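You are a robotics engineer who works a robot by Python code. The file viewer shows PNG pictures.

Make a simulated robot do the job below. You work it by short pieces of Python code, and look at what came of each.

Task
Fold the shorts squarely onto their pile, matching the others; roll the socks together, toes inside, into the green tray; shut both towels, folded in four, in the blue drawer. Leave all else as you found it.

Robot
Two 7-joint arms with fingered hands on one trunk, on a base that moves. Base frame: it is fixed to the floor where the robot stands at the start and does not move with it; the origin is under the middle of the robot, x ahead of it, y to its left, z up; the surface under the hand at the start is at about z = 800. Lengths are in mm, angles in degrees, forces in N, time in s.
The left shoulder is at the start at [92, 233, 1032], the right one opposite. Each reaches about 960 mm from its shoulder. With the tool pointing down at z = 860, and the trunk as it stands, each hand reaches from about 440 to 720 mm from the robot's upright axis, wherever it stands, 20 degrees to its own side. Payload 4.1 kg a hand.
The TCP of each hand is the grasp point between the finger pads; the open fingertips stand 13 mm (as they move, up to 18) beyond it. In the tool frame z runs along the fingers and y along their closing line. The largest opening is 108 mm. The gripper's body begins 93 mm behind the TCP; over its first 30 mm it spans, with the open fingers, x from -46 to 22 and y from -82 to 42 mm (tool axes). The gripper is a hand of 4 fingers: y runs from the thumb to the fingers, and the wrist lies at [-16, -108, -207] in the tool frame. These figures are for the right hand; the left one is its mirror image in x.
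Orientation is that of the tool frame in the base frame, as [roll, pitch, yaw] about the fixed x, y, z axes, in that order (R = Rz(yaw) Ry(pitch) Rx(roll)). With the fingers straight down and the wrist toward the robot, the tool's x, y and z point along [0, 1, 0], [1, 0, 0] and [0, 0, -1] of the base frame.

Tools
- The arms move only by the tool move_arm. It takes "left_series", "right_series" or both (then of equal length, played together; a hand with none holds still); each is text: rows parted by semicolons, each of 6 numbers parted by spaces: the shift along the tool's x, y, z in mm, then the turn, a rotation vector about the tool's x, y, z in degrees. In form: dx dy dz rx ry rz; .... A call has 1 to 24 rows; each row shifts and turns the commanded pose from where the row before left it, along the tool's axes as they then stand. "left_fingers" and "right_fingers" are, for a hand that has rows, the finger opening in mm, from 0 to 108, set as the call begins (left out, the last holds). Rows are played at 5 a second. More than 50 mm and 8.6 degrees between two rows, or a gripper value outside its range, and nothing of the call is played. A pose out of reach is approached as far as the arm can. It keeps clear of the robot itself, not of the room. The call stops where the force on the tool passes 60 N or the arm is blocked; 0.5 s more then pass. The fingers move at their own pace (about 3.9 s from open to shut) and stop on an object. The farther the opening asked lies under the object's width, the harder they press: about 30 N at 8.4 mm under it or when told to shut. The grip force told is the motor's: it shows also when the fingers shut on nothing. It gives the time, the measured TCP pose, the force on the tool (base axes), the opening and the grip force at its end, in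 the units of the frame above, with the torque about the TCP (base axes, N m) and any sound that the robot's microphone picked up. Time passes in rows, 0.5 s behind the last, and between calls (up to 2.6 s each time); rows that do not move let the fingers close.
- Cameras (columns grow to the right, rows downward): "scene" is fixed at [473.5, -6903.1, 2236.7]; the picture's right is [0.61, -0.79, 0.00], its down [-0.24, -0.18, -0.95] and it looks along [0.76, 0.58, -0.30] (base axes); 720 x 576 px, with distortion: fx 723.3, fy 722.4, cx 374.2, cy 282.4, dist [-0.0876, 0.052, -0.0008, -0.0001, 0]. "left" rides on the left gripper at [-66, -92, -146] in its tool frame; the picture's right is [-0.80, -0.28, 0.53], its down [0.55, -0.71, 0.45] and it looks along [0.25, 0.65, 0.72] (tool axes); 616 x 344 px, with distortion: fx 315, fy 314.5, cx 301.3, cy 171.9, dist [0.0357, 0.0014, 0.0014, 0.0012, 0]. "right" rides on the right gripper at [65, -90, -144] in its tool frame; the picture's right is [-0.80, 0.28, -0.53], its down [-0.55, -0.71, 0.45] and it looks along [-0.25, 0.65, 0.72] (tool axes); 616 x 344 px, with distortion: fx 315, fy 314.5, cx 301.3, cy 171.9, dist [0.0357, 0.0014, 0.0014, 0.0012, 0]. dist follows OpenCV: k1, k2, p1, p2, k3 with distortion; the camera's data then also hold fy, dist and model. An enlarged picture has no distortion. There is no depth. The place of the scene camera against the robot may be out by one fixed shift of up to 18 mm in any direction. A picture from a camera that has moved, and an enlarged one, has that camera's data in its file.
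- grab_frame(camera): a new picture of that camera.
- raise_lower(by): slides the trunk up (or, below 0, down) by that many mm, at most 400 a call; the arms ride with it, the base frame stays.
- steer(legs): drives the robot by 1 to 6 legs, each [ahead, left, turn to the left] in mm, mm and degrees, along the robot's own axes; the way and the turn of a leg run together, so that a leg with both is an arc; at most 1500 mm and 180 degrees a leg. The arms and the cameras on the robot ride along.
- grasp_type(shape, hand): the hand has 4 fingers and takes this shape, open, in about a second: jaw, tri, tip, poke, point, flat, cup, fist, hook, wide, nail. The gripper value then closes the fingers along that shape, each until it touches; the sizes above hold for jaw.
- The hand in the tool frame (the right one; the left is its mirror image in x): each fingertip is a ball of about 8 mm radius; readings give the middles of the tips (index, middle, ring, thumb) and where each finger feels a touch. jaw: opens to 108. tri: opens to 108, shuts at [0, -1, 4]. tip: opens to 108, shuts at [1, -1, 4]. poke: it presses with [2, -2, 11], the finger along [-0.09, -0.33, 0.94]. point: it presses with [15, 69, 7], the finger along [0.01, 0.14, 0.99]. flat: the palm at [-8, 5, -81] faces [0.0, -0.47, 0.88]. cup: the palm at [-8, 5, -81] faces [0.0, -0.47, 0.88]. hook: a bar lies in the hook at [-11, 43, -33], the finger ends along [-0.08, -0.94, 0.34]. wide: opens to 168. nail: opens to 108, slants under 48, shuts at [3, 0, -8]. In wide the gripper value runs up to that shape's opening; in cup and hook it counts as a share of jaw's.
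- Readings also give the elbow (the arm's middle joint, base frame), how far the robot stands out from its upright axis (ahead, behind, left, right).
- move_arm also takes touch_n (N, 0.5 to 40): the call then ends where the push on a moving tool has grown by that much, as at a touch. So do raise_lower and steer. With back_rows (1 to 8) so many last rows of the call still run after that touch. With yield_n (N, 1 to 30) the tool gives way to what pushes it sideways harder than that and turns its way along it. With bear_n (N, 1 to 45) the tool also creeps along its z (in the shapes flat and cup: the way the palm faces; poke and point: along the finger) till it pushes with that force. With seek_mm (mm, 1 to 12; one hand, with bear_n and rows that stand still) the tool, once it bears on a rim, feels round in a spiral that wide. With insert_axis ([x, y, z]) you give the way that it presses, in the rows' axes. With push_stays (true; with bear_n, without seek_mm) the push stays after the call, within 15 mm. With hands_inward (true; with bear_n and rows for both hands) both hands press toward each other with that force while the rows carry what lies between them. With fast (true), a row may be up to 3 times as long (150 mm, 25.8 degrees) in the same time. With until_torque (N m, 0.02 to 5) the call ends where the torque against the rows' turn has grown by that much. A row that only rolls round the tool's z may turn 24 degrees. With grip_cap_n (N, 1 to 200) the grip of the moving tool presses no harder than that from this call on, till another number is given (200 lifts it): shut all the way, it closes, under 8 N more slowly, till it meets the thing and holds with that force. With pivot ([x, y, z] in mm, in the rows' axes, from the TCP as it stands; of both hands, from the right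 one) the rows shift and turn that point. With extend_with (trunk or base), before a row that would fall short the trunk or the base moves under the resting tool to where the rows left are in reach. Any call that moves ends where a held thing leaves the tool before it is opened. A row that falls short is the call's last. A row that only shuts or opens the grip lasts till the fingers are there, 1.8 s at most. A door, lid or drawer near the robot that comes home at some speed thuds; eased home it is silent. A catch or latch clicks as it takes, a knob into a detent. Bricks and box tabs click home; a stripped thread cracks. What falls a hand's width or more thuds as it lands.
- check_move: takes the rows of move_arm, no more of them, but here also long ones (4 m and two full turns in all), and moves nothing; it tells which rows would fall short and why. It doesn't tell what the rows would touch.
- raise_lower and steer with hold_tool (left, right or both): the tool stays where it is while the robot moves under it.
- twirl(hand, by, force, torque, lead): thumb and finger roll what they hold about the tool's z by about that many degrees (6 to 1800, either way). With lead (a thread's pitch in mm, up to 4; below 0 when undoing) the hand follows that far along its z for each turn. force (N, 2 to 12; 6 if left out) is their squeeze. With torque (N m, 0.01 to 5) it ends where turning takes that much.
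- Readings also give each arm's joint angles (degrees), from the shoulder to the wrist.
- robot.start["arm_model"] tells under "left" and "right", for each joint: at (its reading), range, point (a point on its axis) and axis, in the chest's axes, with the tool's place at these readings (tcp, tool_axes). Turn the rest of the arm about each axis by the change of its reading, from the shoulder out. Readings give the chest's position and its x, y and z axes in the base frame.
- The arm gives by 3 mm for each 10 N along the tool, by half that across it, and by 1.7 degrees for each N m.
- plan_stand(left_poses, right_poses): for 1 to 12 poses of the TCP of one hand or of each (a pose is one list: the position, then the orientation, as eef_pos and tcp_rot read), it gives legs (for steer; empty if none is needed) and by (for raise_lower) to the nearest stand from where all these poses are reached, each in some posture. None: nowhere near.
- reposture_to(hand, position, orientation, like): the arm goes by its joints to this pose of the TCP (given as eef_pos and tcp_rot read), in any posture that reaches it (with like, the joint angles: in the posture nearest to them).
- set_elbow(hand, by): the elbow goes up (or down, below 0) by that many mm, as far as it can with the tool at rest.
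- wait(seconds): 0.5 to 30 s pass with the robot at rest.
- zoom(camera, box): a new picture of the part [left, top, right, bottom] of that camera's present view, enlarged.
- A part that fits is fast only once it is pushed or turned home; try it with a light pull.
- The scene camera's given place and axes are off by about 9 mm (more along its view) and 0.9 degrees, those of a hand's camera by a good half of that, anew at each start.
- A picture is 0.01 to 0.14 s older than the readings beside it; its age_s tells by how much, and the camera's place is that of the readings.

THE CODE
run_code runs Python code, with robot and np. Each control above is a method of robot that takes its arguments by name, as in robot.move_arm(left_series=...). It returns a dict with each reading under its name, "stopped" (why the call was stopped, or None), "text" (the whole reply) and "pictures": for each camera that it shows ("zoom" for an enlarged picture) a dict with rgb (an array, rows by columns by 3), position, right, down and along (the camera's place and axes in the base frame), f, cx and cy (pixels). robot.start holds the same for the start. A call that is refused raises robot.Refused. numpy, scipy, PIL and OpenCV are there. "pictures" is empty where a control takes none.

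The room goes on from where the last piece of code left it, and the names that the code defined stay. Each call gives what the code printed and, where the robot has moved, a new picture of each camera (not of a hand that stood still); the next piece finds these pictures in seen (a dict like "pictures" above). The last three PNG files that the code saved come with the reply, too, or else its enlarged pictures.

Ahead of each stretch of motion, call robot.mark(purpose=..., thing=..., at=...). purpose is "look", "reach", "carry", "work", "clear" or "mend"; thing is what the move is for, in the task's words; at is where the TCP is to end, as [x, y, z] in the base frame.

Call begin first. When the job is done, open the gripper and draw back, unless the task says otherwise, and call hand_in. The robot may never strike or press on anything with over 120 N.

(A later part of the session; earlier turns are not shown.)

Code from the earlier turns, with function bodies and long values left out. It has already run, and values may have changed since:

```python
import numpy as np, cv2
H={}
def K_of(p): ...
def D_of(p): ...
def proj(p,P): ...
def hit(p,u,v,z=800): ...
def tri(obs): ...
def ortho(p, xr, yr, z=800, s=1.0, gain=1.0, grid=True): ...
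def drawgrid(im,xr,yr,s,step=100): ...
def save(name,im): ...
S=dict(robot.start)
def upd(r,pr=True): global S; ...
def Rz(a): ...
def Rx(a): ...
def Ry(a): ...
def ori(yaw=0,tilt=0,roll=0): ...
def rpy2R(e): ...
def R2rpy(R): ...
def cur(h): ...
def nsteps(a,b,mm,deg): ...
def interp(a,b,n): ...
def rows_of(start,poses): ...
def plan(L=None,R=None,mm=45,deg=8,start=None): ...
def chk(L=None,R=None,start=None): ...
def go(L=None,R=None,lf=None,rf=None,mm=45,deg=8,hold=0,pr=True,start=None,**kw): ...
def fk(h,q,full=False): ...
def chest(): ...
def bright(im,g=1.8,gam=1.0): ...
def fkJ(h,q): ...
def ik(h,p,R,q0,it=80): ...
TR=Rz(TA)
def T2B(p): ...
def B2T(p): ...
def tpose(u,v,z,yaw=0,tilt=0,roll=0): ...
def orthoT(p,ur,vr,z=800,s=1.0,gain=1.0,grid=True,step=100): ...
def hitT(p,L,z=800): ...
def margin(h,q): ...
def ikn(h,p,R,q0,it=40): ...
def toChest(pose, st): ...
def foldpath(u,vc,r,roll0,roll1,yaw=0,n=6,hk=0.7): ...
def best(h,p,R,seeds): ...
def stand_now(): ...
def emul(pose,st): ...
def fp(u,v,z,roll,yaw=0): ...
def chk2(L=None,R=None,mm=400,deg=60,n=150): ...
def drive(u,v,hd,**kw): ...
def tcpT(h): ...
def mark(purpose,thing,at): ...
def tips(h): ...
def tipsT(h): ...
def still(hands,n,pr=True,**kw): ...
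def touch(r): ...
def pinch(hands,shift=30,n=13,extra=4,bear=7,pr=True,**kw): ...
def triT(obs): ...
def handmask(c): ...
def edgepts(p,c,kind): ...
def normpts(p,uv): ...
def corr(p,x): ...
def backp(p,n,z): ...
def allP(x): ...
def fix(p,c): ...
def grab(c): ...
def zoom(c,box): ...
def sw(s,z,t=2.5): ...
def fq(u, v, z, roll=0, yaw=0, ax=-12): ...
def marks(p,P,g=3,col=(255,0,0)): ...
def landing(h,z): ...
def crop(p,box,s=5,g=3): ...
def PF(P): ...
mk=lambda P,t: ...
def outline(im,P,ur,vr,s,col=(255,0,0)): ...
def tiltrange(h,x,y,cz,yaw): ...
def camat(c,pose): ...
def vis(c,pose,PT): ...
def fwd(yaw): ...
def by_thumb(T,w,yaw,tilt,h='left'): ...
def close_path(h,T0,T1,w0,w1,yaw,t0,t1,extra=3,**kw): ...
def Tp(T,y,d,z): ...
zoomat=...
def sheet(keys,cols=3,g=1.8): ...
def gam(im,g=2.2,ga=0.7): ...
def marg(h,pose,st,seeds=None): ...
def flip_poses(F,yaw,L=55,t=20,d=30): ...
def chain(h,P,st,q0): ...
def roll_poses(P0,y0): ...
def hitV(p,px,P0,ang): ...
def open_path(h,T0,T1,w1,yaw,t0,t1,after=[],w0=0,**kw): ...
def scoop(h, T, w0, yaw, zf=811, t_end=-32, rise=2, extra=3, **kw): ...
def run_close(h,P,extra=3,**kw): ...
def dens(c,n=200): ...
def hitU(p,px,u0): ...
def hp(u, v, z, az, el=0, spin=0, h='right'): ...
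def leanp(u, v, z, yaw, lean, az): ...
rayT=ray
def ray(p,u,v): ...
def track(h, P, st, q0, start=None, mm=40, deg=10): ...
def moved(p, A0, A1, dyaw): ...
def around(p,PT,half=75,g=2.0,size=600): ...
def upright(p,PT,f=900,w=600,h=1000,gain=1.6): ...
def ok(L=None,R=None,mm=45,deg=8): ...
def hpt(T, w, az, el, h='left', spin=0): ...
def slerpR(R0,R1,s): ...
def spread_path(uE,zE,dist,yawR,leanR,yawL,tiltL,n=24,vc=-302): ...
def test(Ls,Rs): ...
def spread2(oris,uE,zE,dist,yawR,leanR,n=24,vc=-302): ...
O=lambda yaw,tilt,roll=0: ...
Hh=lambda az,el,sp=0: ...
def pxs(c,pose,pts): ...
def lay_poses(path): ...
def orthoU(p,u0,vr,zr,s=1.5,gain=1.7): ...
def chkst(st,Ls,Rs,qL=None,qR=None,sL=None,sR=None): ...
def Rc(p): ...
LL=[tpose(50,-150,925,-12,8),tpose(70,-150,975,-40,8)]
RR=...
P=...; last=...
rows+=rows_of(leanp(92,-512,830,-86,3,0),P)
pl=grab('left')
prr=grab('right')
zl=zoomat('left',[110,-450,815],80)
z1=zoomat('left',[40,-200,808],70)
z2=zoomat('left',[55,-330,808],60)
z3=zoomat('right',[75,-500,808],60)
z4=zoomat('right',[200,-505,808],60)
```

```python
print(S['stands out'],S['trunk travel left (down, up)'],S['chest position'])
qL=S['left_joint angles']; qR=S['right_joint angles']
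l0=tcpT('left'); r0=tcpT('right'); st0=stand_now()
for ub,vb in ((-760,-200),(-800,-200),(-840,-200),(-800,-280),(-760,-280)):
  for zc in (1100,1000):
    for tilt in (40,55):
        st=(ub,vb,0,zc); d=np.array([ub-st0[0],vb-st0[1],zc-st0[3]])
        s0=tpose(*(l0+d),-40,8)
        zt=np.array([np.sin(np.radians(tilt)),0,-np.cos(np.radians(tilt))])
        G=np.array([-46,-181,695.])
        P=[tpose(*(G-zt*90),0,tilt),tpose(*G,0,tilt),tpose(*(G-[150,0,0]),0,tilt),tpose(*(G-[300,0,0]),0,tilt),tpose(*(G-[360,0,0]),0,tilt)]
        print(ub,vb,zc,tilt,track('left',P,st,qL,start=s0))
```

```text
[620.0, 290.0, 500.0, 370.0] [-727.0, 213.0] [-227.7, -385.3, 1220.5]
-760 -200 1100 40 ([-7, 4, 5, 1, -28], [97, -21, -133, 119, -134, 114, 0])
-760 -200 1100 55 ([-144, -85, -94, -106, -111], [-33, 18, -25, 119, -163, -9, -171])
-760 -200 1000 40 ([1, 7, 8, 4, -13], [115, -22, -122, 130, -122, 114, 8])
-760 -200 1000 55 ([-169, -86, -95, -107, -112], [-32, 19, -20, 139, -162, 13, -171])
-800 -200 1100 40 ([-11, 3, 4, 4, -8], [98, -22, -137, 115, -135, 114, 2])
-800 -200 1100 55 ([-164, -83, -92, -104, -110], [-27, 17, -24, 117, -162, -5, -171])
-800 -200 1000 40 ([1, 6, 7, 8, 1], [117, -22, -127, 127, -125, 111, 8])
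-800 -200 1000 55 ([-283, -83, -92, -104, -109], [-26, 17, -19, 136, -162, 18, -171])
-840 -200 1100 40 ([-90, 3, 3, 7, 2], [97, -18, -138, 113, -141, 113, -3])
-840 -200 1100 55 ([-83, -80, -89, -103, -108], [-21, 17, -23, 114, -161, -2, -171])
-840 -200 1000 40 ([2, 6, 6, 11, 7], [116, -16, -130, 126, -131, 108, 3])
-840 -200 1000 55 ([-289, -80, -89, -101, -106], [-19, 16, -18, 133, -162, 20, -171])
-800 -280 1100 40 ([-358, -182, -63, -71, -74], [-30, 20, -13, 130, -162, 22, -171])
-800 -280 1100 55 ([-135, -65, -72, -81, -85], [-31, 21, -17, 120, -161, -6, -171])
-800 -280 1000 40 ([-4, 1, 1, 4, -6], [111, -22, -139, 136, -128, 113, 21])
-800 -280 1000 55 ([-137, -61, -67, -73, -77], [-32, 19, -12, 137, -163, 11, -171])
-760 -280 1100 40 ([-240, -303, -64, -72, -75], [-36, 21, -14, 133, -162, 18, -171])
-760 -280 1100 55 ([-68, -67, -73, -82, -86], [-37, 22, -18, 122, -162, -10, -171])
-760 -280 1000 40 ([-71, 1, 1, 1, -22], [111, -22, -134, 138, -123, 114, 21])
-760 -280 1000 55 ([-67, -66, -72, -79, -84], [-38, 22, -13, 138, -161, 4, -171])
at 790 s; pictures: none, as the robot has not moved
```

```python
res=[]
for h in ('left','right'):
  for ub in (-760,-810):
    for vb in ((-200,-280) if h=='left' else (-200,-120)):
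      for zc in (1050,980,910):
        for tilt in (30,):
            st=(ub,vb,0,zc); d=np.array([ub-st0[0],vb-st0[1],zc-st0[3]])
            s0=tpose(*(l0+d),-40,8) if h=='left' else leanp(*(r0+d),-40,8,0)
            zt=np.array([np.sin(np.radians(tilt)),0,-np.cos(np.radians(tilt))])
            G=np.array([-46,-181,695.])
            P=[tpose(*(G-zt*90),0,tilt),tpose(*G,0,tilt),tpose(*(G-[150,0,0]),0,tilt),tpose(*(G-[300,0,0]),0,tilt),tpose(*(G-[360,0,0]),0,tilt)]
            print(h,ub,vb,zc,tilt,track(h,P,st,qL if h=='left' else qR,start=s0))
```

```text
left -760 -200 1050 30 ([4, 7, 8, 10, 2], [108, -21, -126, 127, -128, 110, 5])
left -760 -200 980 30 ([11, 10, 11, 12, 5], [123, -18, -118, 135, -121, 104, 8])
left -760 -200 910 30 ([19, 14, 15, 6, 3], [137, -10, -109, 141, -115, 98, 5])
left -760 -280 1050 30 ([1, 2, 1, 5, 1], [102, -21, -139, 135, -132, 114, 18])
left -760 -280 980 30 ([7, 3, 3, 3, -6], [124, -22, -132, 143, -121, 100, 31])
left -760 -280 910 30 ([16, 8, 8, -41, -35], [143, -22, -118, 143, -111, 89, 20])
left -810 -200 1050 30 ([5, 7, 8, 12, 9], [108, -13, -128, 125, -135, 106, -2])
left -810 -200 980 30 ([12, 10, 11, 15, 11], [121, -9, -121, 133, -129, 101, -1])
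left -810 -200 910 30 ([20, 15, 15, 9, 5], [132, -1, -114, 139, -124, 96, -4])
left -810 -280 1050 30 ([3, 2, 1, 4, 5], [103, -11, -139, 134, -141, 110, 8])
left -810 -280 980 30 ([8, 3, 3, 5, 2], [119, -13, -134, 142, -134, 104, 15])
left -810 -280 910 30 ([17, 10, 8, 1, -21], [148, -22, -129, 143, -123, 78, 24])
right -760 -200 1050 30 ([16, 12, 12, 11, 2], [110, -21, -122, 123, -127, 109, -1])
right -760 -200 980 30 ([21, 15, 15, 15, 6], [125, -17, -114, 130, -120, 103, 2])
right -760 -200 910 30 ([27, 20, 20, 11, 8], [138, -10, -106, 136, -114, 96, -1])
right -760 -120 1050 30 ([8, 4, 5, 8, 2], [105, -21, -133, 132, -130, 112, 12])
right -760 -120 980 30 ([14, 8, 8, 6, 4], [119, -19, -124, 140, -123, 107, 16])
right -760 -120 910 30 ([21, 13, 12, -39, -20], [152, -22, -114, 142, -112, 82, 19])
right -810 -200 1050 30 ([15, 12, 12, 15, 9], [109, -14, -124, 121, -134, 104, -7])
right -810 -200 980 30 ([21, 15, 15, 18, 13], [122, -10, -117, 128, -127, 100, -6])
right -810 -200 910 30 ([27, 20, 19, 14, 10], [133, -2, -111, 134, -121, 95, -9])
right -810 -120 1050 30 ([8, 5, 4, 8, 7], [106, -12, -134, 130, -138, 108, 4])
right -810 -120 980 30 ([14, 8, 7, 9, 6], [119, -9, -127, 138, -132, 104, 6])
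right -810 -120 910 30 ([21, 14, 12, 3, -6], [154, -22, -125, 142, -124, 74, 24])
at 790 s; pictures: none, as the robot has not moved
```

```python
p=H['t10r']
for px in ((485,95),(605,22),(616,140),(447,0),(535,0)):
    o,d=rayT(p,px); print(px,[(z,(o+d*(z-o[2])/d[2]).round(0)[:2].tolist()) for z in (0,400,800)])
save('a.png',np.hstack([bright(H['t10r']['rgb'],1.0),bright(H['t3r']['rgb'],1.0)]))
ims=[]
for k in ('t10r','t3r','t4r','t11r'):
    ims.append(orthoT(H[k],(-2200,200),(-2000,800),z=0,s=0.2,gain=1.0,step=400))
save('b.png',np.vstack([np.hstack(ims[:2]),np.hstack(ims[2:])]))
```

```text
(485, 95) [(0, [-2937.0, -1720.0]), (400, [-2002.0, -1325.0]), (800, [-1067.0, -930.0])]
(605, 22) [(0, [-9057.0, -4452.0]), (400, [-6214.0, -3205.0]), (800, [-3371.0, -1958.0])]
(616, 140) [(0, [-5920.0, -1467.0]), (400, [-4055.0, -1151.0]), (800, [-2190.0, -834.0])]
(447, 0) [(0, [-2905.0, -2835.0]), (400, [-1980.0, -2092.0]), (800, [-1055.0, -1349.0])]
(535, 0) [(0, [-5491.0, -3772.0]), (400, [-3760.0, -2737.0]), (800, [-2029.0, -1702.0])]
at 790 s; pictures: a.png, b.png
```

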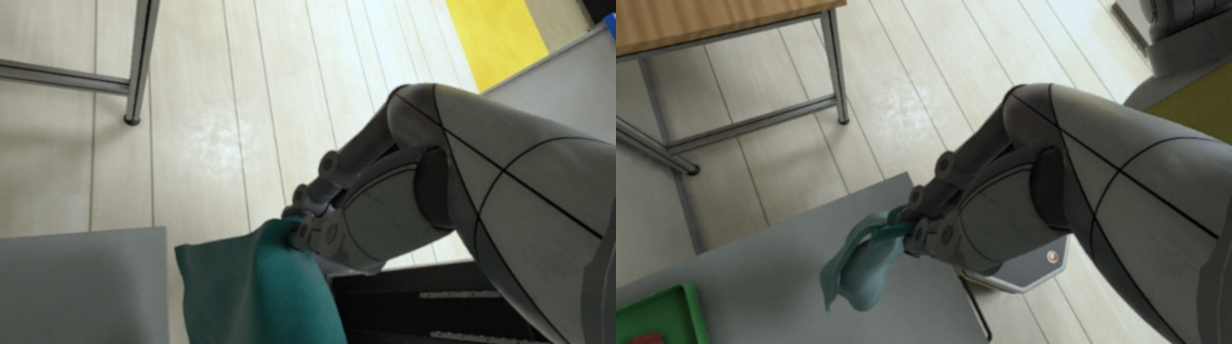

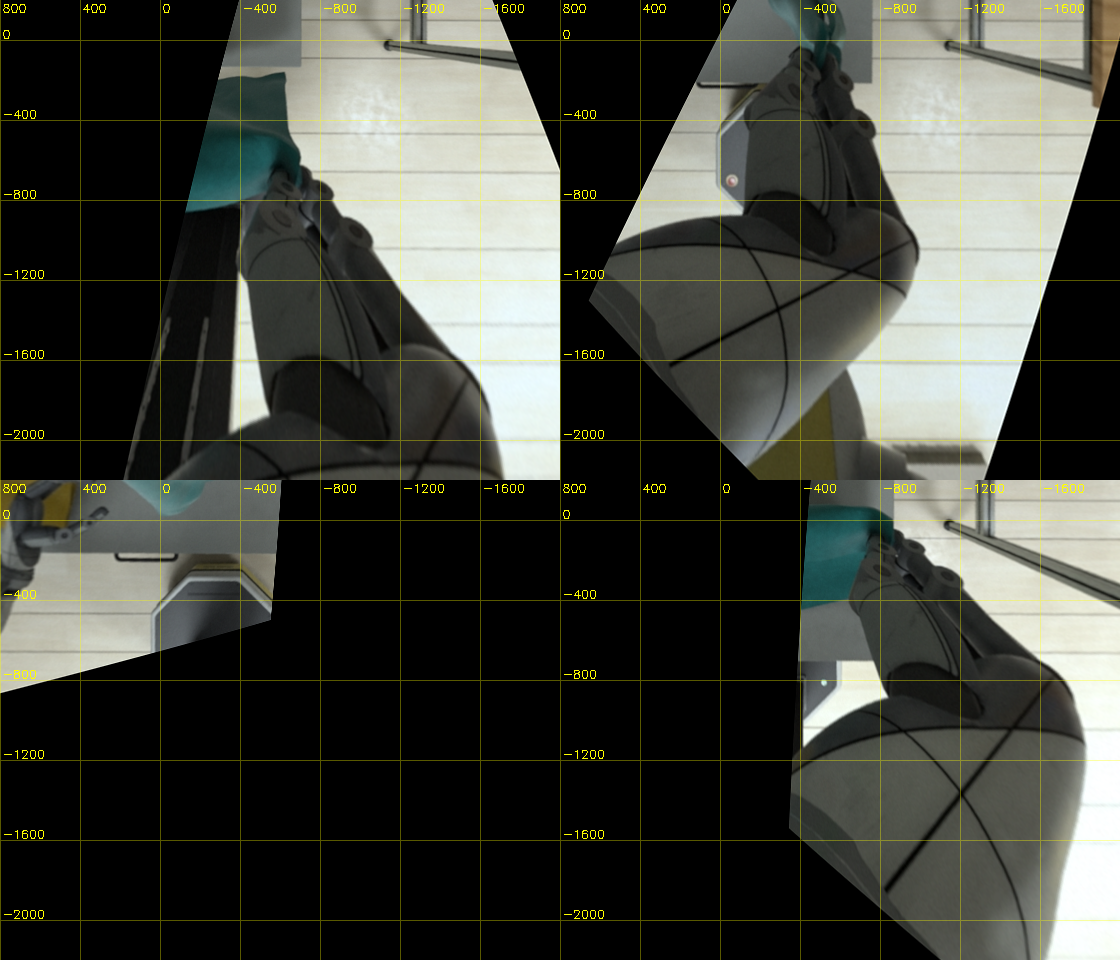

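```python
mark('reach','blue drawer',T2B([-46,-181,695]))
drive(-810,-175,0)
r=upd(robot.raise_lower(by=-240,hold_tool='right'))
print(stand_now(),tcpT('left'),tcpT('right'))
pl=grab('left'); prr=grab('right'); H['d1l']=pl;H['d1r']=prr
save('a.png',np.vstack([cv2.resize(bright(pl['rgb'],1.7),None,fx=2,fy=2,interpolation=cv2.INTER_CUBIC),cv2.resize(bright(prr['rgb'],1.4),None,fx=2,fy=2,interpolation=cv2.INTER_CUBIC)]))
```

```text
drive None [-8.0840e+02 -1.7510e+02 -3.0000e-01  1.2205e+03]
t 796.5 stopped None
  left [-56.3, -78.1, 735.6] [172.1, -0.1, 60.7] F [0.9, 0.4, -2.2] w 24.1 gf 0.0 J [118.5, 58.7, -131.6, 123.0, -155.9, 19.3, -79.9]
  right [-0.8, -374.8, 989.9] [173.7, -5.1, 60.9] F [0.3, 0.3, 0.6] w 33.0 gf 0.0 J [142.9, 56.0, -119.1, 110.5, -86.6, 77.3, -67.5]
(np.float64(-808.259472812516), np.float64(-175.09378803610923), -0.3000000000000007, 980.5) [-252.8  -30.4  735.6] [-254.9 -332.3  989.9]
at 796 s; pictures: scene, right, left, a.png
```

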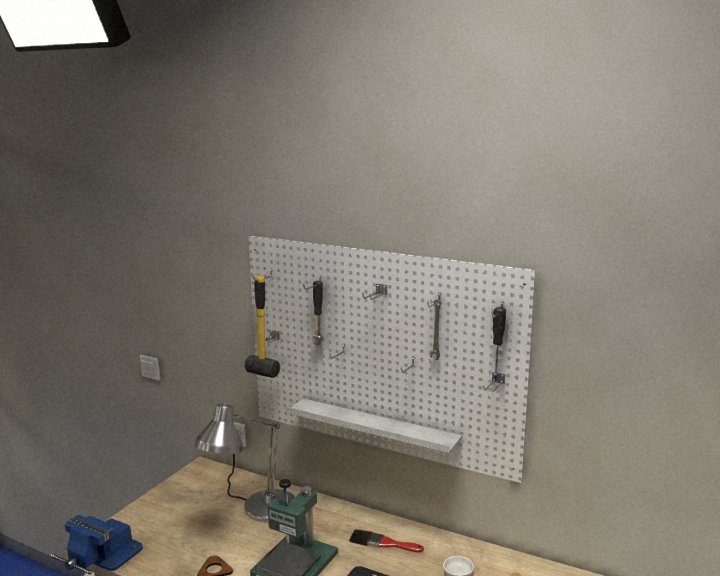

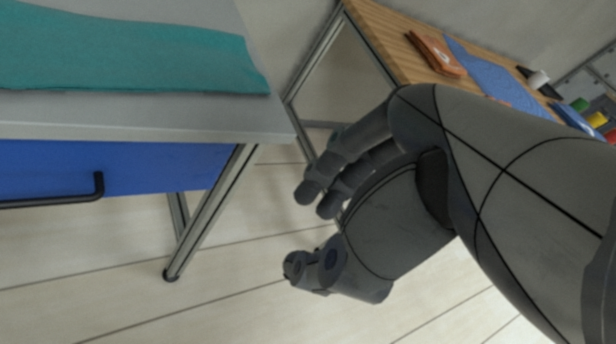

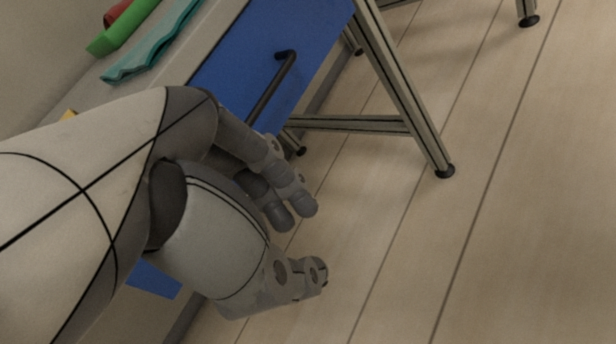

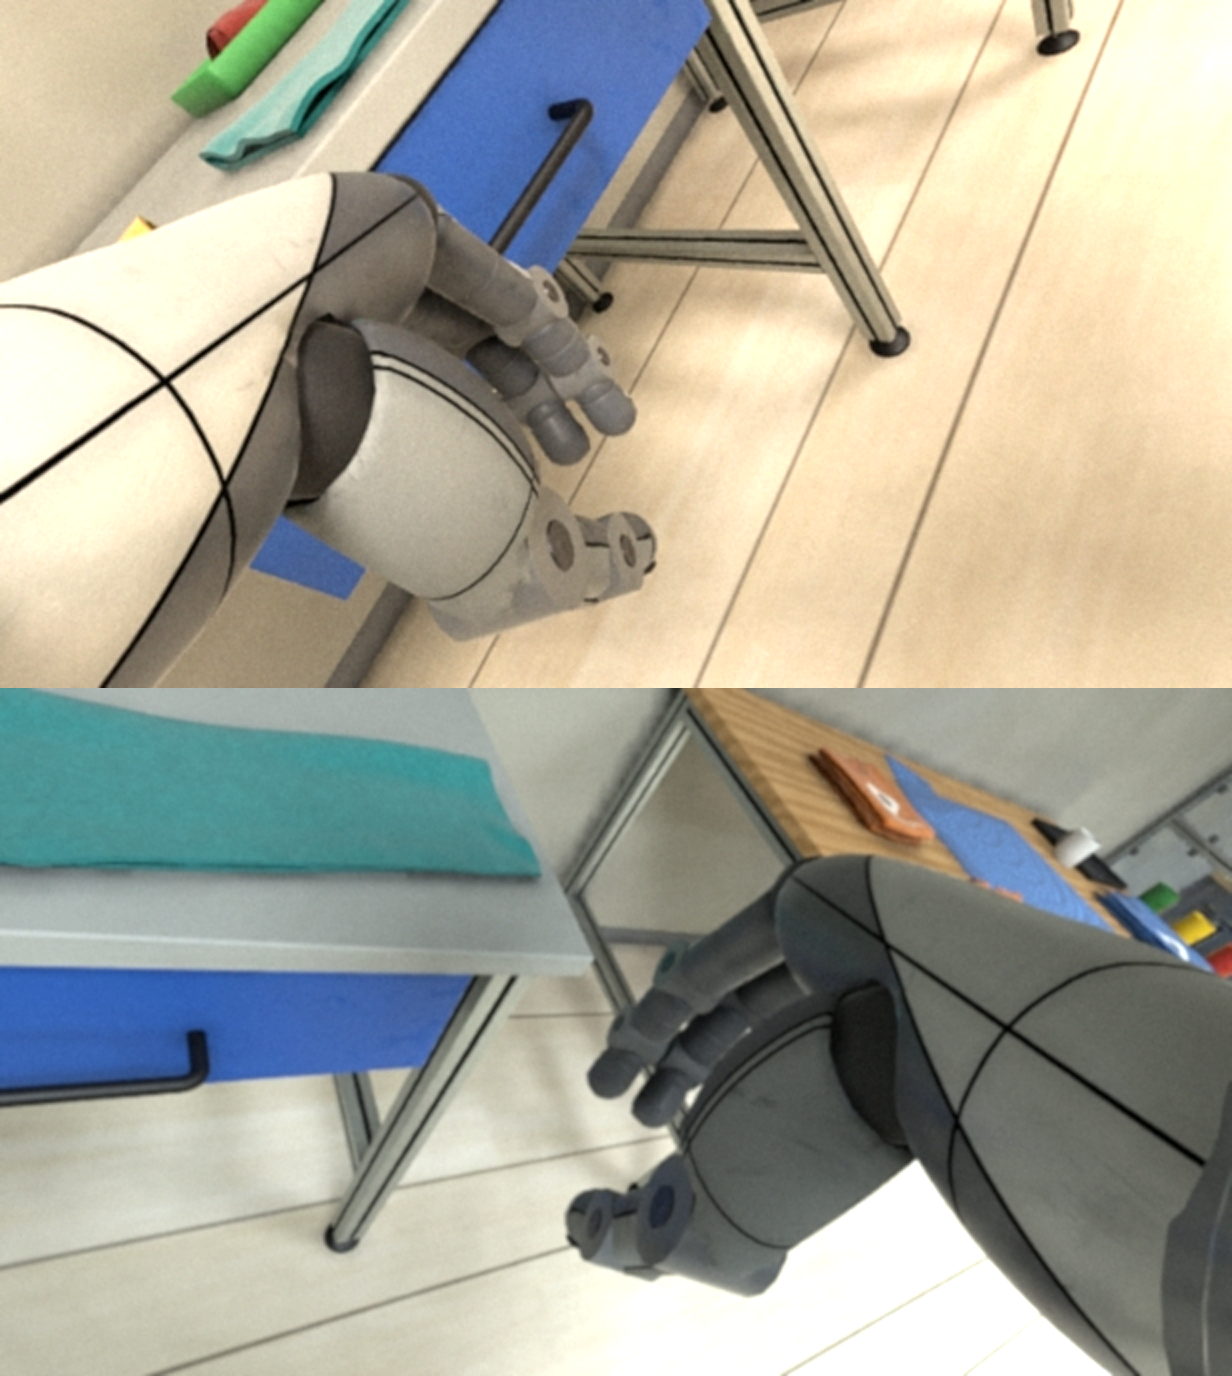

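```python
za=zoom('left',[245,35,325,80]); zb=zoom('right',[50,160,130,205])
save('a.png',np.hstack([bright(za['rgb'],2.0),bright(zb['rgb'],1.8)]))
print(triT([(pl,278,56),(prr,98.5,175)]),triT([(pl,292,54),(prr,99,194)]),triT([(pl,355,10),(prr,211,189)]))
```

```text
[ -12.8 -259.4  696.2] [array([ 0.4, -0.1]), array([-0.3, -0.2])]
[ -44.  -257.4  695.8] [array([ 0.3, -0.1]), array([-0.2, -0.2])]
[  -6.9 -445.7  622.7] [array([ 0.2, -0.1]), array([-0.1, -0.1])]
[ -12.79188615 -259.37916064  696.17536896] [ -44.00637506 -257.44929211  695.84495389] [  -6.8587436  -445.73477233  622.70628862]
at 796 s; pictures: a.png
```

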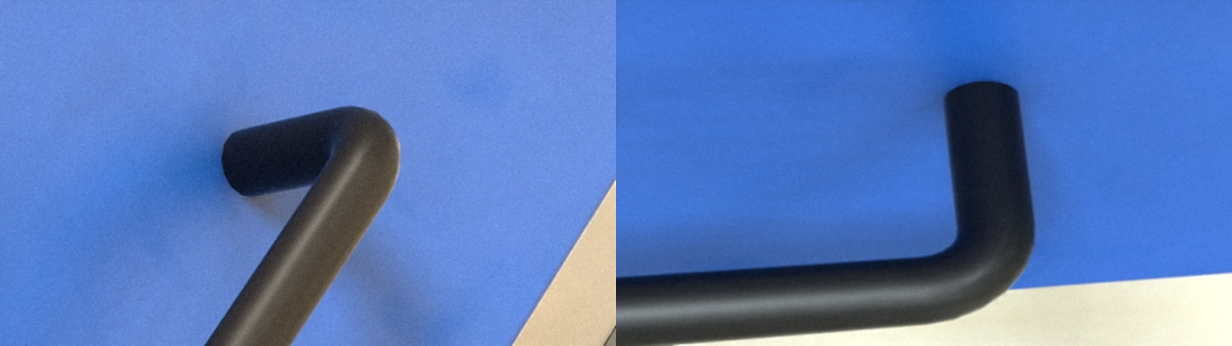

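```python
print(triT([(za,238,163),(zb,367,95)]))
def plane_of(p,a,b):
    o,d1=rayT(p,a); _,d2=rayT(p,b); n=np.cross(d1,d2); return o,n/np.linalg.norm(n)
o1,n1=plane_of(za,(246,340),(345,195)); o2,n2=plane_of(zb,(2,308),(300,290))
for v in (-240,-200,-181):
    x=np.linalg.solve(np.array([n1[[0,2]],n2[[0,2]]]),[n1@o1-n1[1]*v,n2@o2-n2[1]*v]); print(v,x.round(1))
o,d=rayT(zb,(2,308)); print('bar dia',66/zb['f']*np.linalg.norm(o-np.array([-46,-200,696])))
tilt=30; zt=np.array([np.sin(np.radians(tilt)),0,-np.cos(np.radians(tilt))])
G=np.array([-47,-178,696.])
P=[tpose(-140,-130,775,-10,24),tpose(*(G-zt*50),0,tilt),tpose(*G,0,tilt),tpose(*(G-[380,0,0]),0,tilt)]
chk2(L=P,mm=60,deg=10)
```

```text
[  -8.5 -259.4  696.5] [array([ 3.2, -0.8]), array([-2.7, -2.2])]
[  -8.47023171 -259.44935283  696.48084096]
-240 [-49.4 696.4]
-200 [-48.6 696.7]
-181 [-48.3 696.8]
bar dia 13.80762323950591
    14 rows: left hand would fall short: row 14 (row 14: the arm would meet the robot's body; short by 11.0 mm and 0.0 degrees; the last pose is in reach with the
at 796 s; pictures: scene
```

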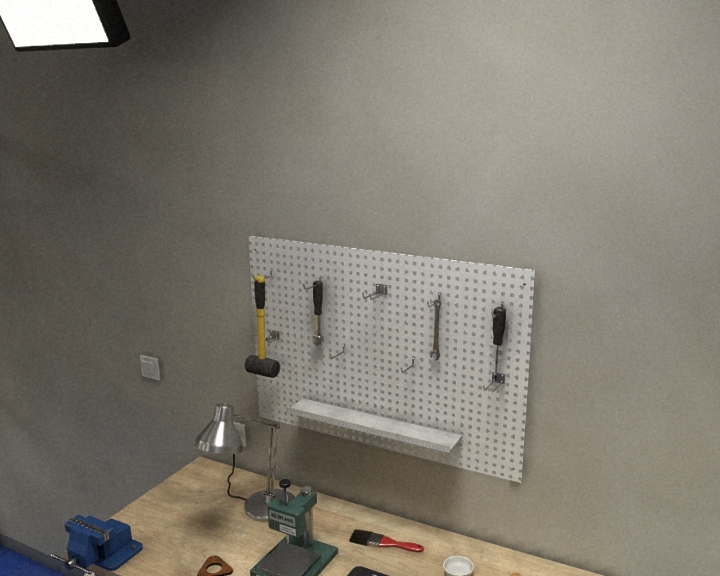

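```python
tilt=34; zt=np.array([np.sin(np.radians(tilt)),0,-np.cos(np.radians(tilt))])
G=np.array([-48.5,-180,696.5])+zt*6
P=[tpose(-150,-125,775,-12,24),tpose(*(G-zt*42),0,tilt)]
print(ok(L=P+[tpose(*G,0,tilt),tpose(*(G-[330,0,0]),0,tilt)]))
mark('reach','blue drawer',T2B(G))
r=go(L=P,lf=28,mm=30,deg=7)
print(tipsT('left'))
z1=zoomat('left',[-48,-180,700],90); z2=zoomat('right',[-48,-190,720],70)
save('a.png',np.hstack([bright(z1['rgb'],2.0),bright(z2['rgb'],1.6)]))
im=cv2.resize(bright(z1['rgb'],2.0),None,fx=2,fy=2)
for v in range(-250,-110,20):
    uv=proj(z1,T2B([-48.3,v,696.7]))[0]*2; cv2.circle(im,(int(uv[0]),int(uv[1])),4,(255,0,0),-1)
save('b.png',im)
```

```text
True
t 799.4 stopped None
  left [153.9, -189.3, 725.8] [146.2, -0.1, 100.9] F [1.8, 0.7, -2.3] w 27.2 gf 0.0 J [100.0, 27.4, -108.1, 94.0, -157.0, 71.3, -59.9]
  right [-0.8, -375.7, 989.4] [173.7, -5.1, 60.9] F [0.6, 0.7, 1.6] w 33.0 gf 0.1 J [143.0, 56.0, -119.2, 110.6, -86.6, 77.3, -67.4]
[[ -47.2 -189.   734.1]
 [ -47.3 -169.3  735. ]
 [ -49.5 -150.7  737.8]
 [ -84.2 -178.4  710.6]]
at 799 s; pictures: scene, left, a.png, b.png
```

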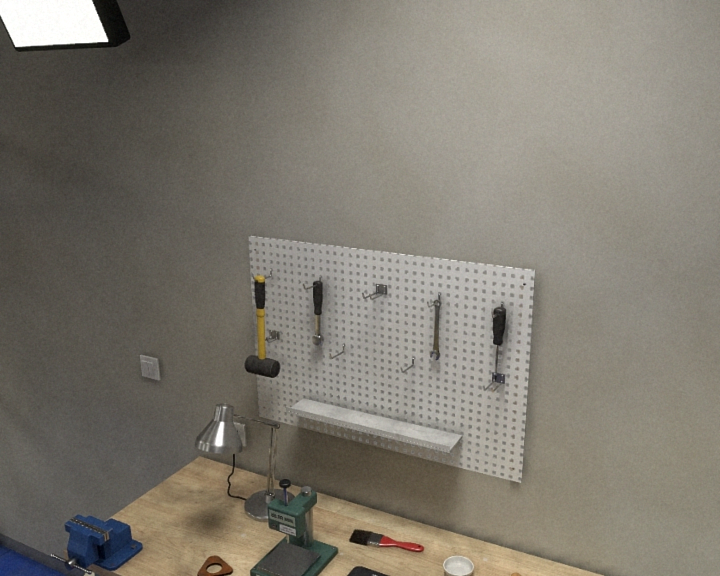

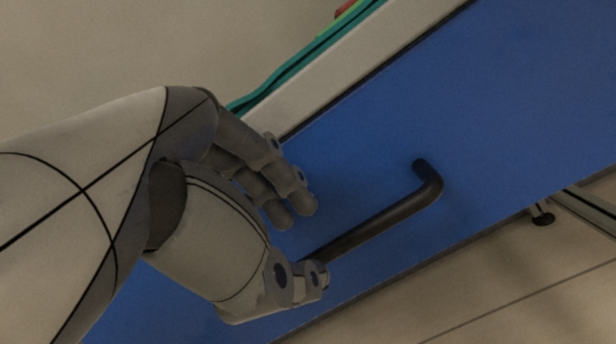

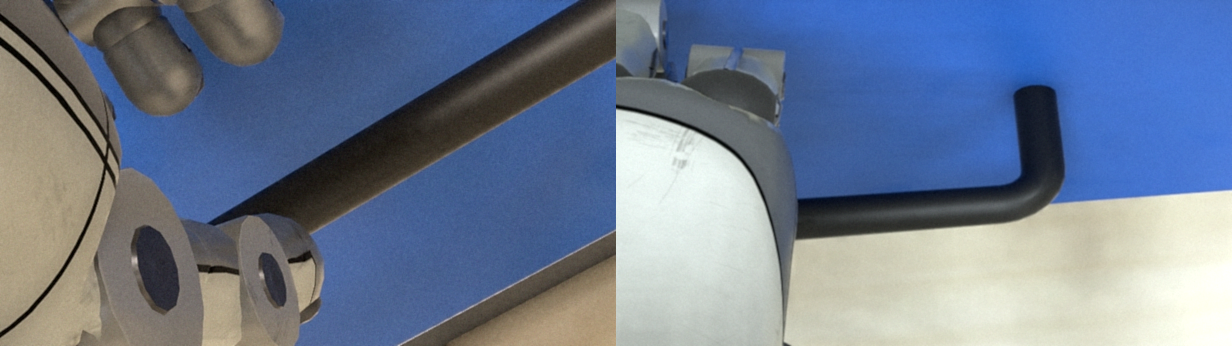

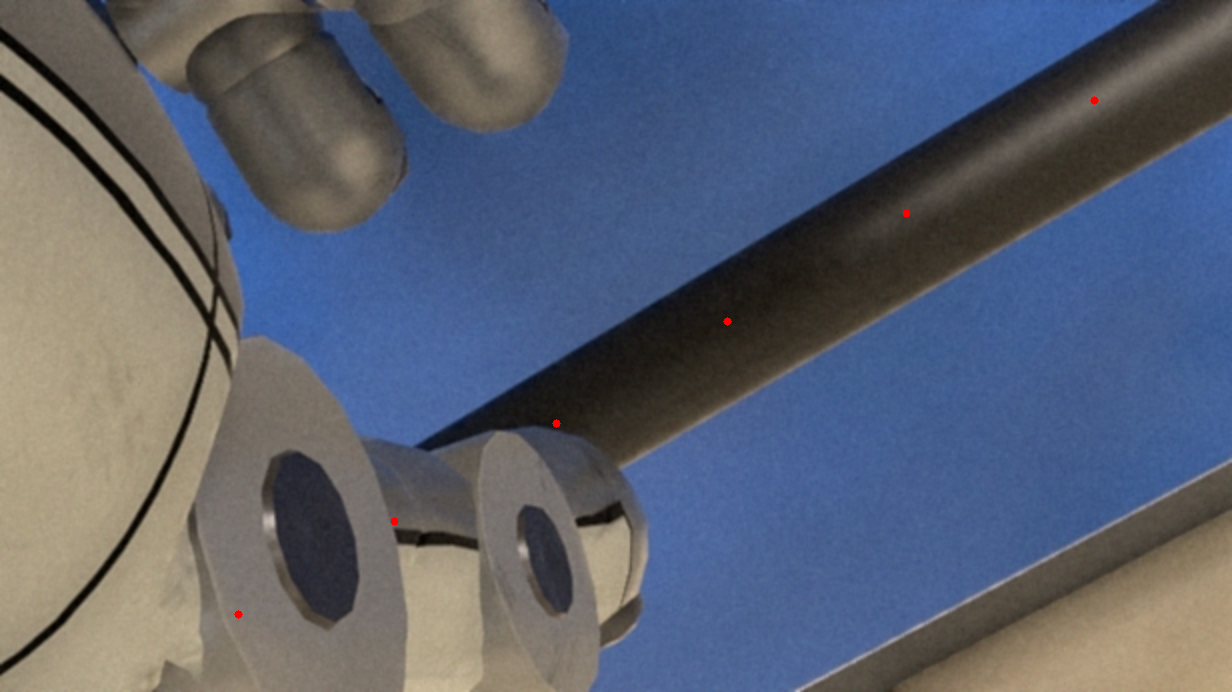

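```python
r=go(L=[tpose(*G,0,tilt)],mm=11,deg=7,touch_n=10)
if not r.get('stopped'):
    r=upd(robot.move_arm(left_series='; '.join(['0 0 0 0 0 0']*5),left_fingers=0))
print(tcpT('left'),tipsT('left'),S.get('left_touch'))
z1=zoomat('left',[-48,-180,700],90)
save('a.png',cv2.resize(bright(z1['rgb'],2.0),None,fx=2,fy=2))
```

```text
t 801.6 stopped None
  left [175.7, -185.9, 691.6] [145.6, 0.1, 100.9] F [2.5, 0.5, 0.0] w 27.2 gf 0.0 J [96.1, 24.6, -108.9, 87.4, -160.4, 68.5, -59.2]
  right [-0.8, -375.7, 989.4] [173.7, -5.1, 60.9] F [0.5, 0.7, 1.5] w 33.0 gf 0.1 J [143.0, 56.0, -119.2, 110.7, -86.6, 77.3, -67.4]
t 804.0 stopped None
  left [176.9, -183.9, 686.0] [145.9, 0.1, 100.9] F [5.4, 2.4, -5.4] w 0.0 gf 30.4 J [95.7, 24.5, -109.1, 87.2, -160.6, 68.3, -59.1]
  right [-0.0, -375.3, 989.1] [173.7, -5.1, 60.9] F [0.6, 0.3, 1.0] w 33.0 gf 0.1 J [143.1, 56.1, -119.1, 110.8, -86.5, 77.3, -67.3]
[ -44.  -178.8  686. ] [[ -37.1 -188.6  686.8]
 [ -40.1 -170.1  685.1]
 [ -36.9 -152.8  691.2]
 [ -45.9 -181.   684. ]] [[-10.0, 7.3, -4.5], [6.1, 3.5, -2.4], [27.2, 7.5, -5.6], [-2.1, -0.8, -6.3]]
at 804 s; pictures: scene, left, a.png
```

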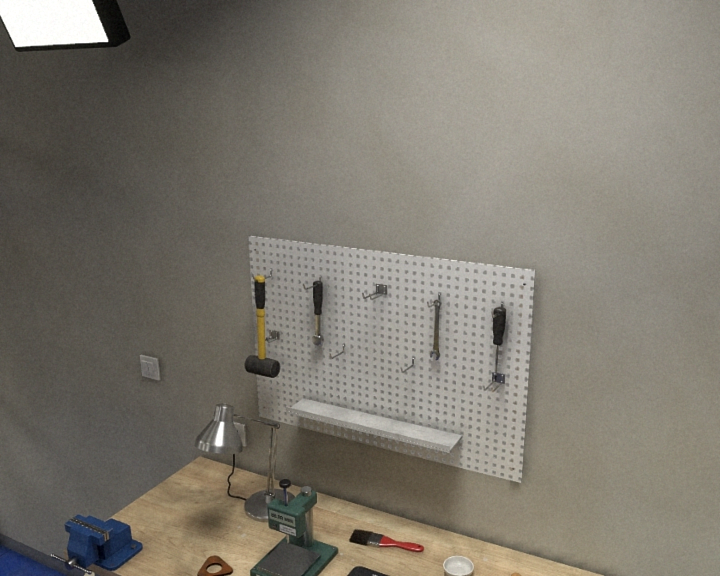

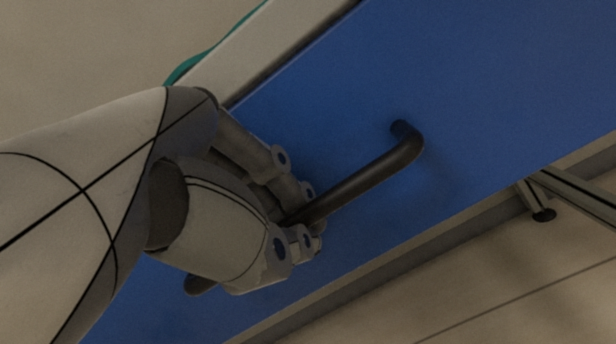

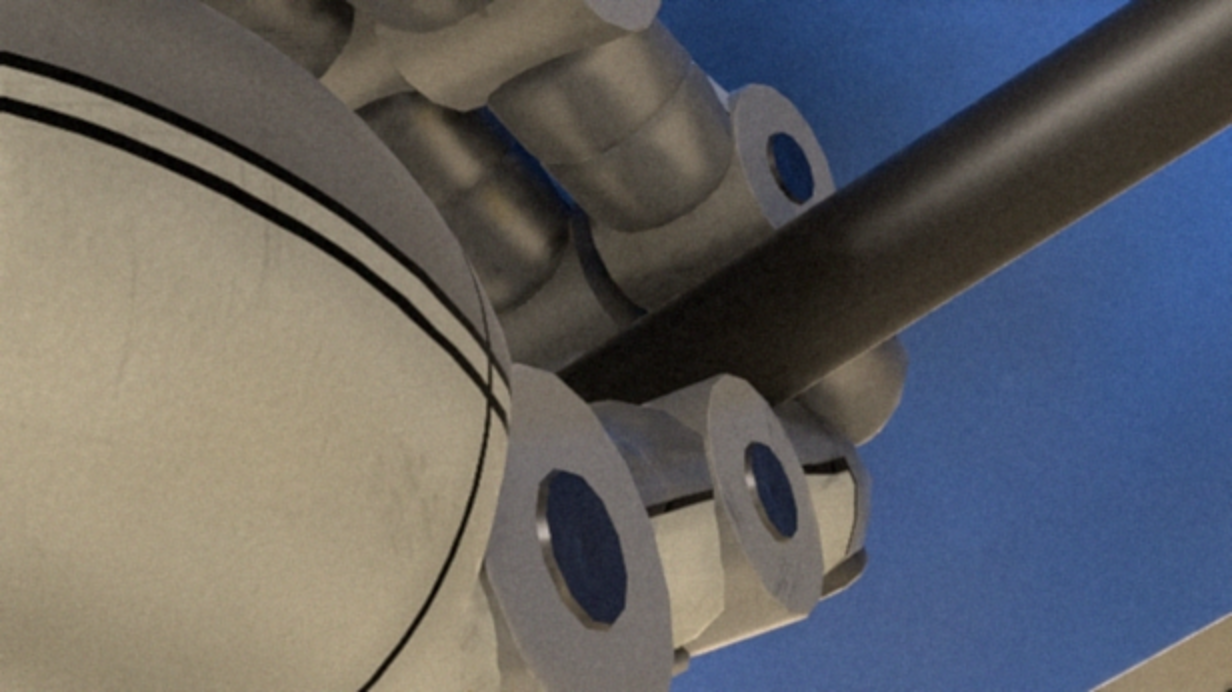

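```python
Rt=tpose(0,0,0,0,tilt)[1]; dpull=Rt.T@(TR@np.array([-1.,0,0]))
def prow(steps,sg=1): return '; '.join('%.2f %.2f %.2f 0 0 0'%tuple(dpull*s*sg) for s in steps)
mark('work','blue drawer',T2B(G-[330,0,0]))
r=upd(robot.move_arm(left_series=prow([5,10,15,20,20,20,20,20,20,20,20,15,10,5]),yield_n=10))
print(r['text'][:200]); print(tcpT('left'),S.get('left_touch'))
prr=grab('right'); pl=grab('left')
save('a.png',np.hstack([bright(pl['rgb'],1.8),bright(prr['rgb'],1.5)]))
```

```text
t 807.2 stopped None
  left [-39.3, -226.1, 686.1] [144.1, 0.1, 100.0] F [0.6, 5.0, -8.0] w 0.0 gf 30.2 J [96.2, 19.5, -109.8, 122.9, -161.3, 106.7, -45.2]
  right [-0.2, -375.3, 989.0] [173.7, -5.1, 60.9] F [0.2, 0.0, 0.8] w 33.0 gf 0.1 J [143.0, 56.0, -119.1, 110.7, -86.6, 77.3, -67.4]
time: 807.2
left_eef_pos: [-39.3, -226.1, 686.1]
left_tcp_rot: [144.1, 0.1, 100.0]
left_contact_force: [0.6, 5.0, -8.0]
left_ft_torque: [0.04, -0.05, -0.26]
left_grip_width: 0.0
left_finger_force: 30.
[-264.3 -179.   686.1] [[-6.5, 6.6, -4.2], [9.2, 4.8, -4.1], [26.4, 7.7, -6.3], [-2.7, -1.0, -5.8]]
at 807 s; pictures: scene, left, a.png
```

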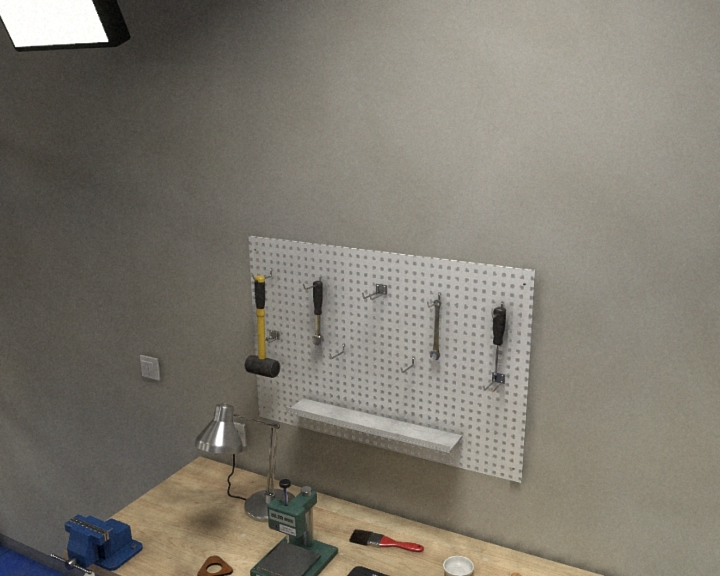

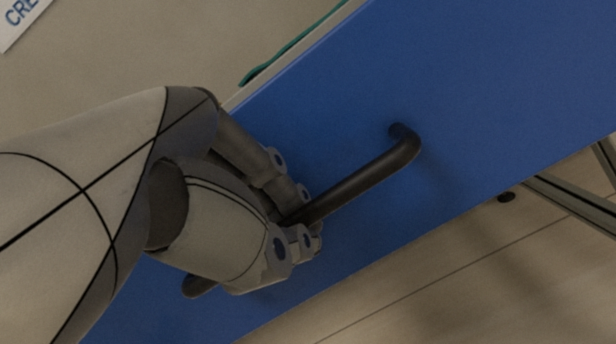

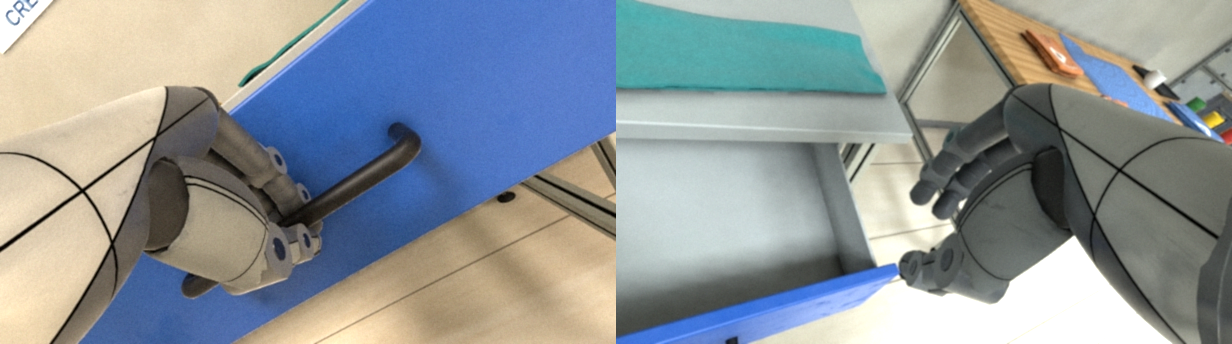

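```python
steps=[10]*12
rr=robot.check_move(left_series=prow(steps)); print(rr['text'][:300])
r=upd(robot.move_arm(left_series=prow(steps),yield_n=10,touch_n=10))
print(tcpT('left'))
prr=grab('right'); pl=grab('left'); H['d2r']=prr
save('a.png',cv2.resize(bright(prr['rgb'],1.5),None,fx=2,fy=2))
```

```text
left hand would fall short: row 12 (row 12: the arm would meet the robot's body; short by 10.0 mm and 0.0 degrees; another posture of the arm reaches the last pose; with extend_with the robot looks for a place from which the rows are in reach)
left fingertips at the last pose, as now bent (base fram
t 812.5 stopped None
  left [-150.4, -246.7, 684.4] [144.0, 0.2, 100.1] F [4.1, 5.1, -1.1] w 0.0 gf 30.0 J [108.2, -3.9, -119.1, 129.0, -139.2, 115.8, -13.4]
  right [-0.4, -375.8, 989.0] [173.7, -5.1, 60.9] F [0.8, 0.9, 1.0] w 33.0 gf 0.0 J [142.9, 56.0, -119.2, 110.6, -86.7, 77.2, -67.3]
[-377.3 -178.   684.4]
at 813 s; pictures: scene, left, a.png
```

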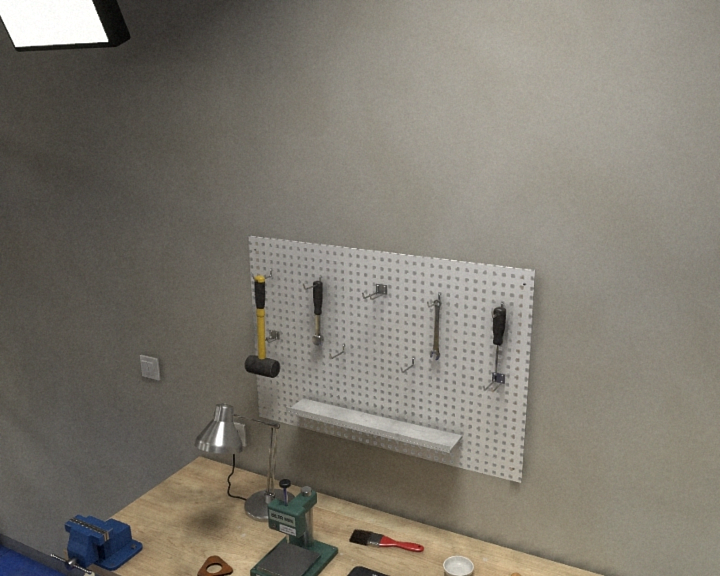

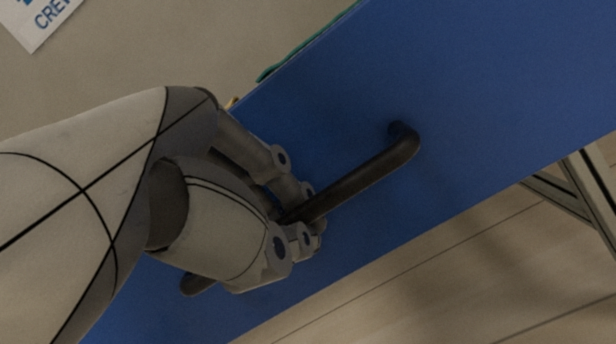

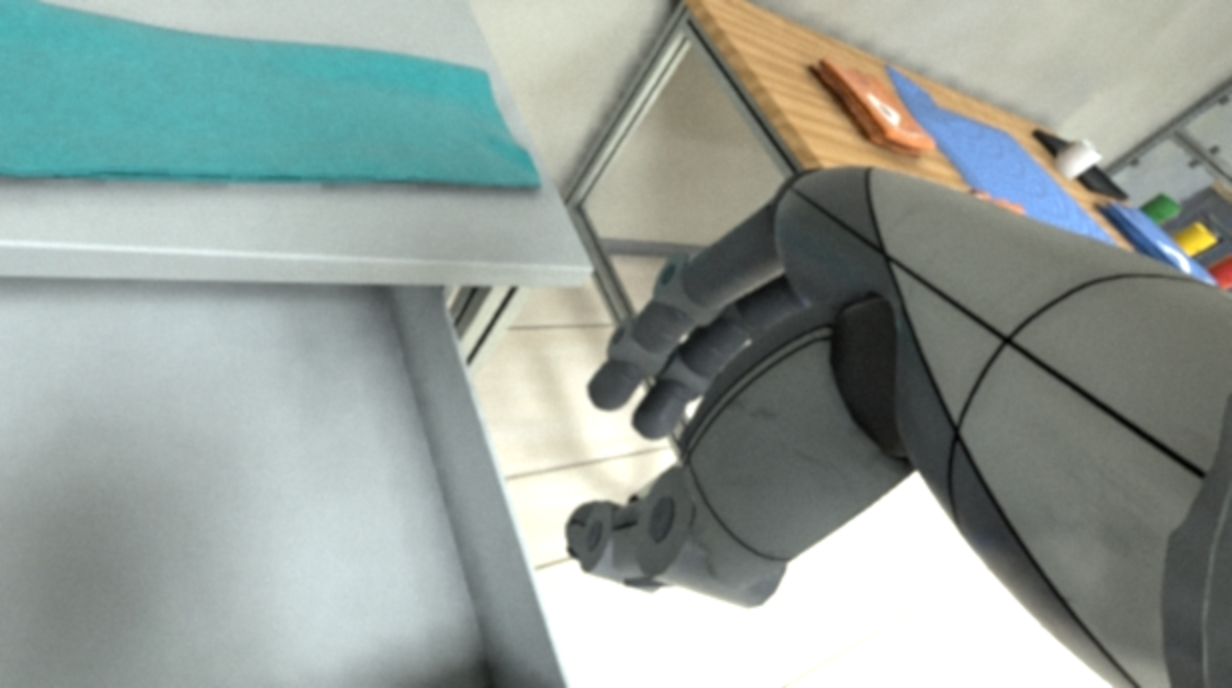

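```python
print('wall top',hitU(prr,[(222,144)],-5) if False else '')
for z in (745,755,765): print('right wall top z',z,hitT(prr,((222,145),(252,245),(282,340)),z).tolist())
for z in (630,640): print('floor line z',z,hitT(prr,((197,150),(220,240),(243,335)),z).tolist())
print(B2T(prr['position']))
qL=S['left_joint angles']; qR=S['right_joint angles']; st0=stand_now(); r0=tcpT('right')
for ub in (-620,-660):
  for zc in (980,1060,1140):
    st=(ub,-181,0,zc); d=np.array([ub-st0[0],-181-st0[1],zc-st0[3]])
    PR=[tpose(126,-321,900,-83,0),tpose(126,-321,816,-83,0),tpose(126,-321,1040,-83,0),tpose(-130,-150,1030,-90,-5),tpose(-130,30,830,-90,-10),tpose(-130,-160,660,-90,-35)]
    PL=[tpose(-200,50,900,30,10),tpose(130,151,900,77,0),tpose(130,151,816,77,0),tpose(130,151,1040,77,0),tpose(-225,-150,1030,90,-5),tpose(-225,-400,830,90,-10),tpose(-225,-210,660,90,-35)]
    print(ub,zc,'R',track('right',PR,st,qR,start=leanp(*(r0+d),-40,8,0)),'\n      L',track('left',PL,st,qL,start=tpose(*(np.array([-377,-178,740])+d),0,34)))
```

```text
wall top 
right wall top z 745 [[2.7, -431.0, 745.0], [-177.3, -424.7, 745.0], [-302.4, -422.9, 745.0]]
right wall top z 755 [[-5.3, -425.4, 755.0], [-180.7, -419.3, 755.0], [-302.6, -417.5, 755.0]]
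right wall top z 765 [[-13.4, -419.8, 765.0], [-184.2, -413.8, 765.0], [-302.8, -412.1, 765.0]]
floor line z 630 [[82.0, -438.2, 630.0], [-117.0, -431.8, 630.0], [-272.1, -425.8, 630.0]]
floor line z 640 [[74.1, -433.7, 640.0], [-120.8, -427.5, 640.0], [-272.9, -421.6, 640.0]]
[-310.55254598 -213.27559009 1132.99049529]
-620 980 R ([17, 19, 7, 8, 15, 26], [101, 32, -112, 100, -79, 55, -10]) 
      L ([-36, 8, 27, 17, 14, 17, 26], [106, 27, -113, 113, -85, 50, 10])
-620 1060 R ([21, 23, 13, 13, 17, 23], [92, 28, -112, 94, -87, 53, -8]) 
      L ([-28, 5, 31, 21, 18, 16, 21], [96, 22, -115, 108, -95, 51, 14])
-620 1140 R ([25, 26, 17, 17, 13, 19], [82, 24, -110, 86, -95, 53, -9]) 
      L ([-8, 6, 35, 24, 21, 12, 16], [84, 20, -114, 100, -104, 53, 12])
-660 980 R ([15, 17, -15, 4, 14, 25], [99, 32, -111, 92, -76, 57, -18]) 
      L ([1, 14, 27, 17, 13, 17, 25], [104, 29, -113, 108, -82, 52, 1])
-660 1060 R ([20, 21, 5, 10, 15, 21], [90, 28, -110, 87, -84, 55, -16]) 
      L ([2, 12, 31, 21, 18, 16, 21], [94, 25, -113, 102, -91, 52, 4])
-660 1140 R ([22, 11, 15, 14, 11, 18], [80, 24, -109, 79, -91, 54, -18]) 
      L ([4, 12, 35, 25, 21, 12, 17], [83, 21, -112, 94, -100, 53, 3])
at 813 s; pictures: none, as the robot has not moved
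```

```python
l0=tcpT('left')
P=[tpose(l0[0]-1,l0[1],l0[2]+3,0,35),tpose(l0[0]-3,l0[1],l0[2]+14,0,34),tpose(l0[0]-3,l0[1]+3,l0[2]+50,0,30),tpose(l0[0]+5,l0[1]+20,l0[2]+110,5,20),tpose(-310,-70,860,25,8)]
chk2(L=P,mm=30,deg=8)
print(pxs('left',P[-1],[(-20,60,750),(-320,60,750),(-170,60,635),(-170,-420,635)]))
```

```text
12 rows: every row is in reach
[(300, 100), (255, 306), (329, 221), '-']
at 813 s; pictures: scene
```

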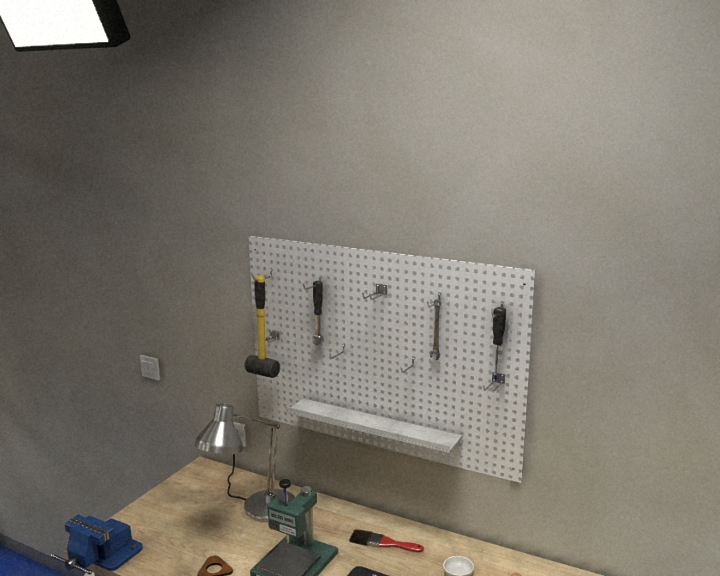

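```python
P=[tpose(l0[0]-0.3*i,l0[1],l0[2]+0.8*i,0,35) for i in range(1,6)]+[tpose(l0[0]-3,l0[1],l0[2]+14,0,34),tpose(l0[0]-3,l0[1]+3,l0[2]+50,0,30),tpose(l0[0]+2,l0[1]+20,l0[2]+115,3,20),tpose(-310,60,880,10,4)]
print(ok(L=P,mm=30))
mark('clear','blue drawer',P[-1][0])
r=go(L=P,lf=34,mm=30,deg=8)
pl=grab('left'); H['d3l']=pl
save('a.png',cv2.resize(bright(pl['rgb'],1.8),None,fx=2,fy=2))
```

```text
True
t 818.5 stopped None
  left [-131.3, -1.5, 881.7] [176.1, -0.2, 111.0] F [0.4, -0.2, -0.1] w 34.2 gf 0.0 J [131.7, 79.1, -119.2, 132.3, -107.4, 63.2, -88.2]
  right [-1.0, -374.6, 989.5] [173.6, -5.1, 60.9] F [0.5, 0.0, 0.7] w 33.0 gf 0.0 J [142.8, 55.9, -119.2, 110.6, -86.7, 77.2, -67.4]
at 819 s; pictures: scene, left, a.png
```

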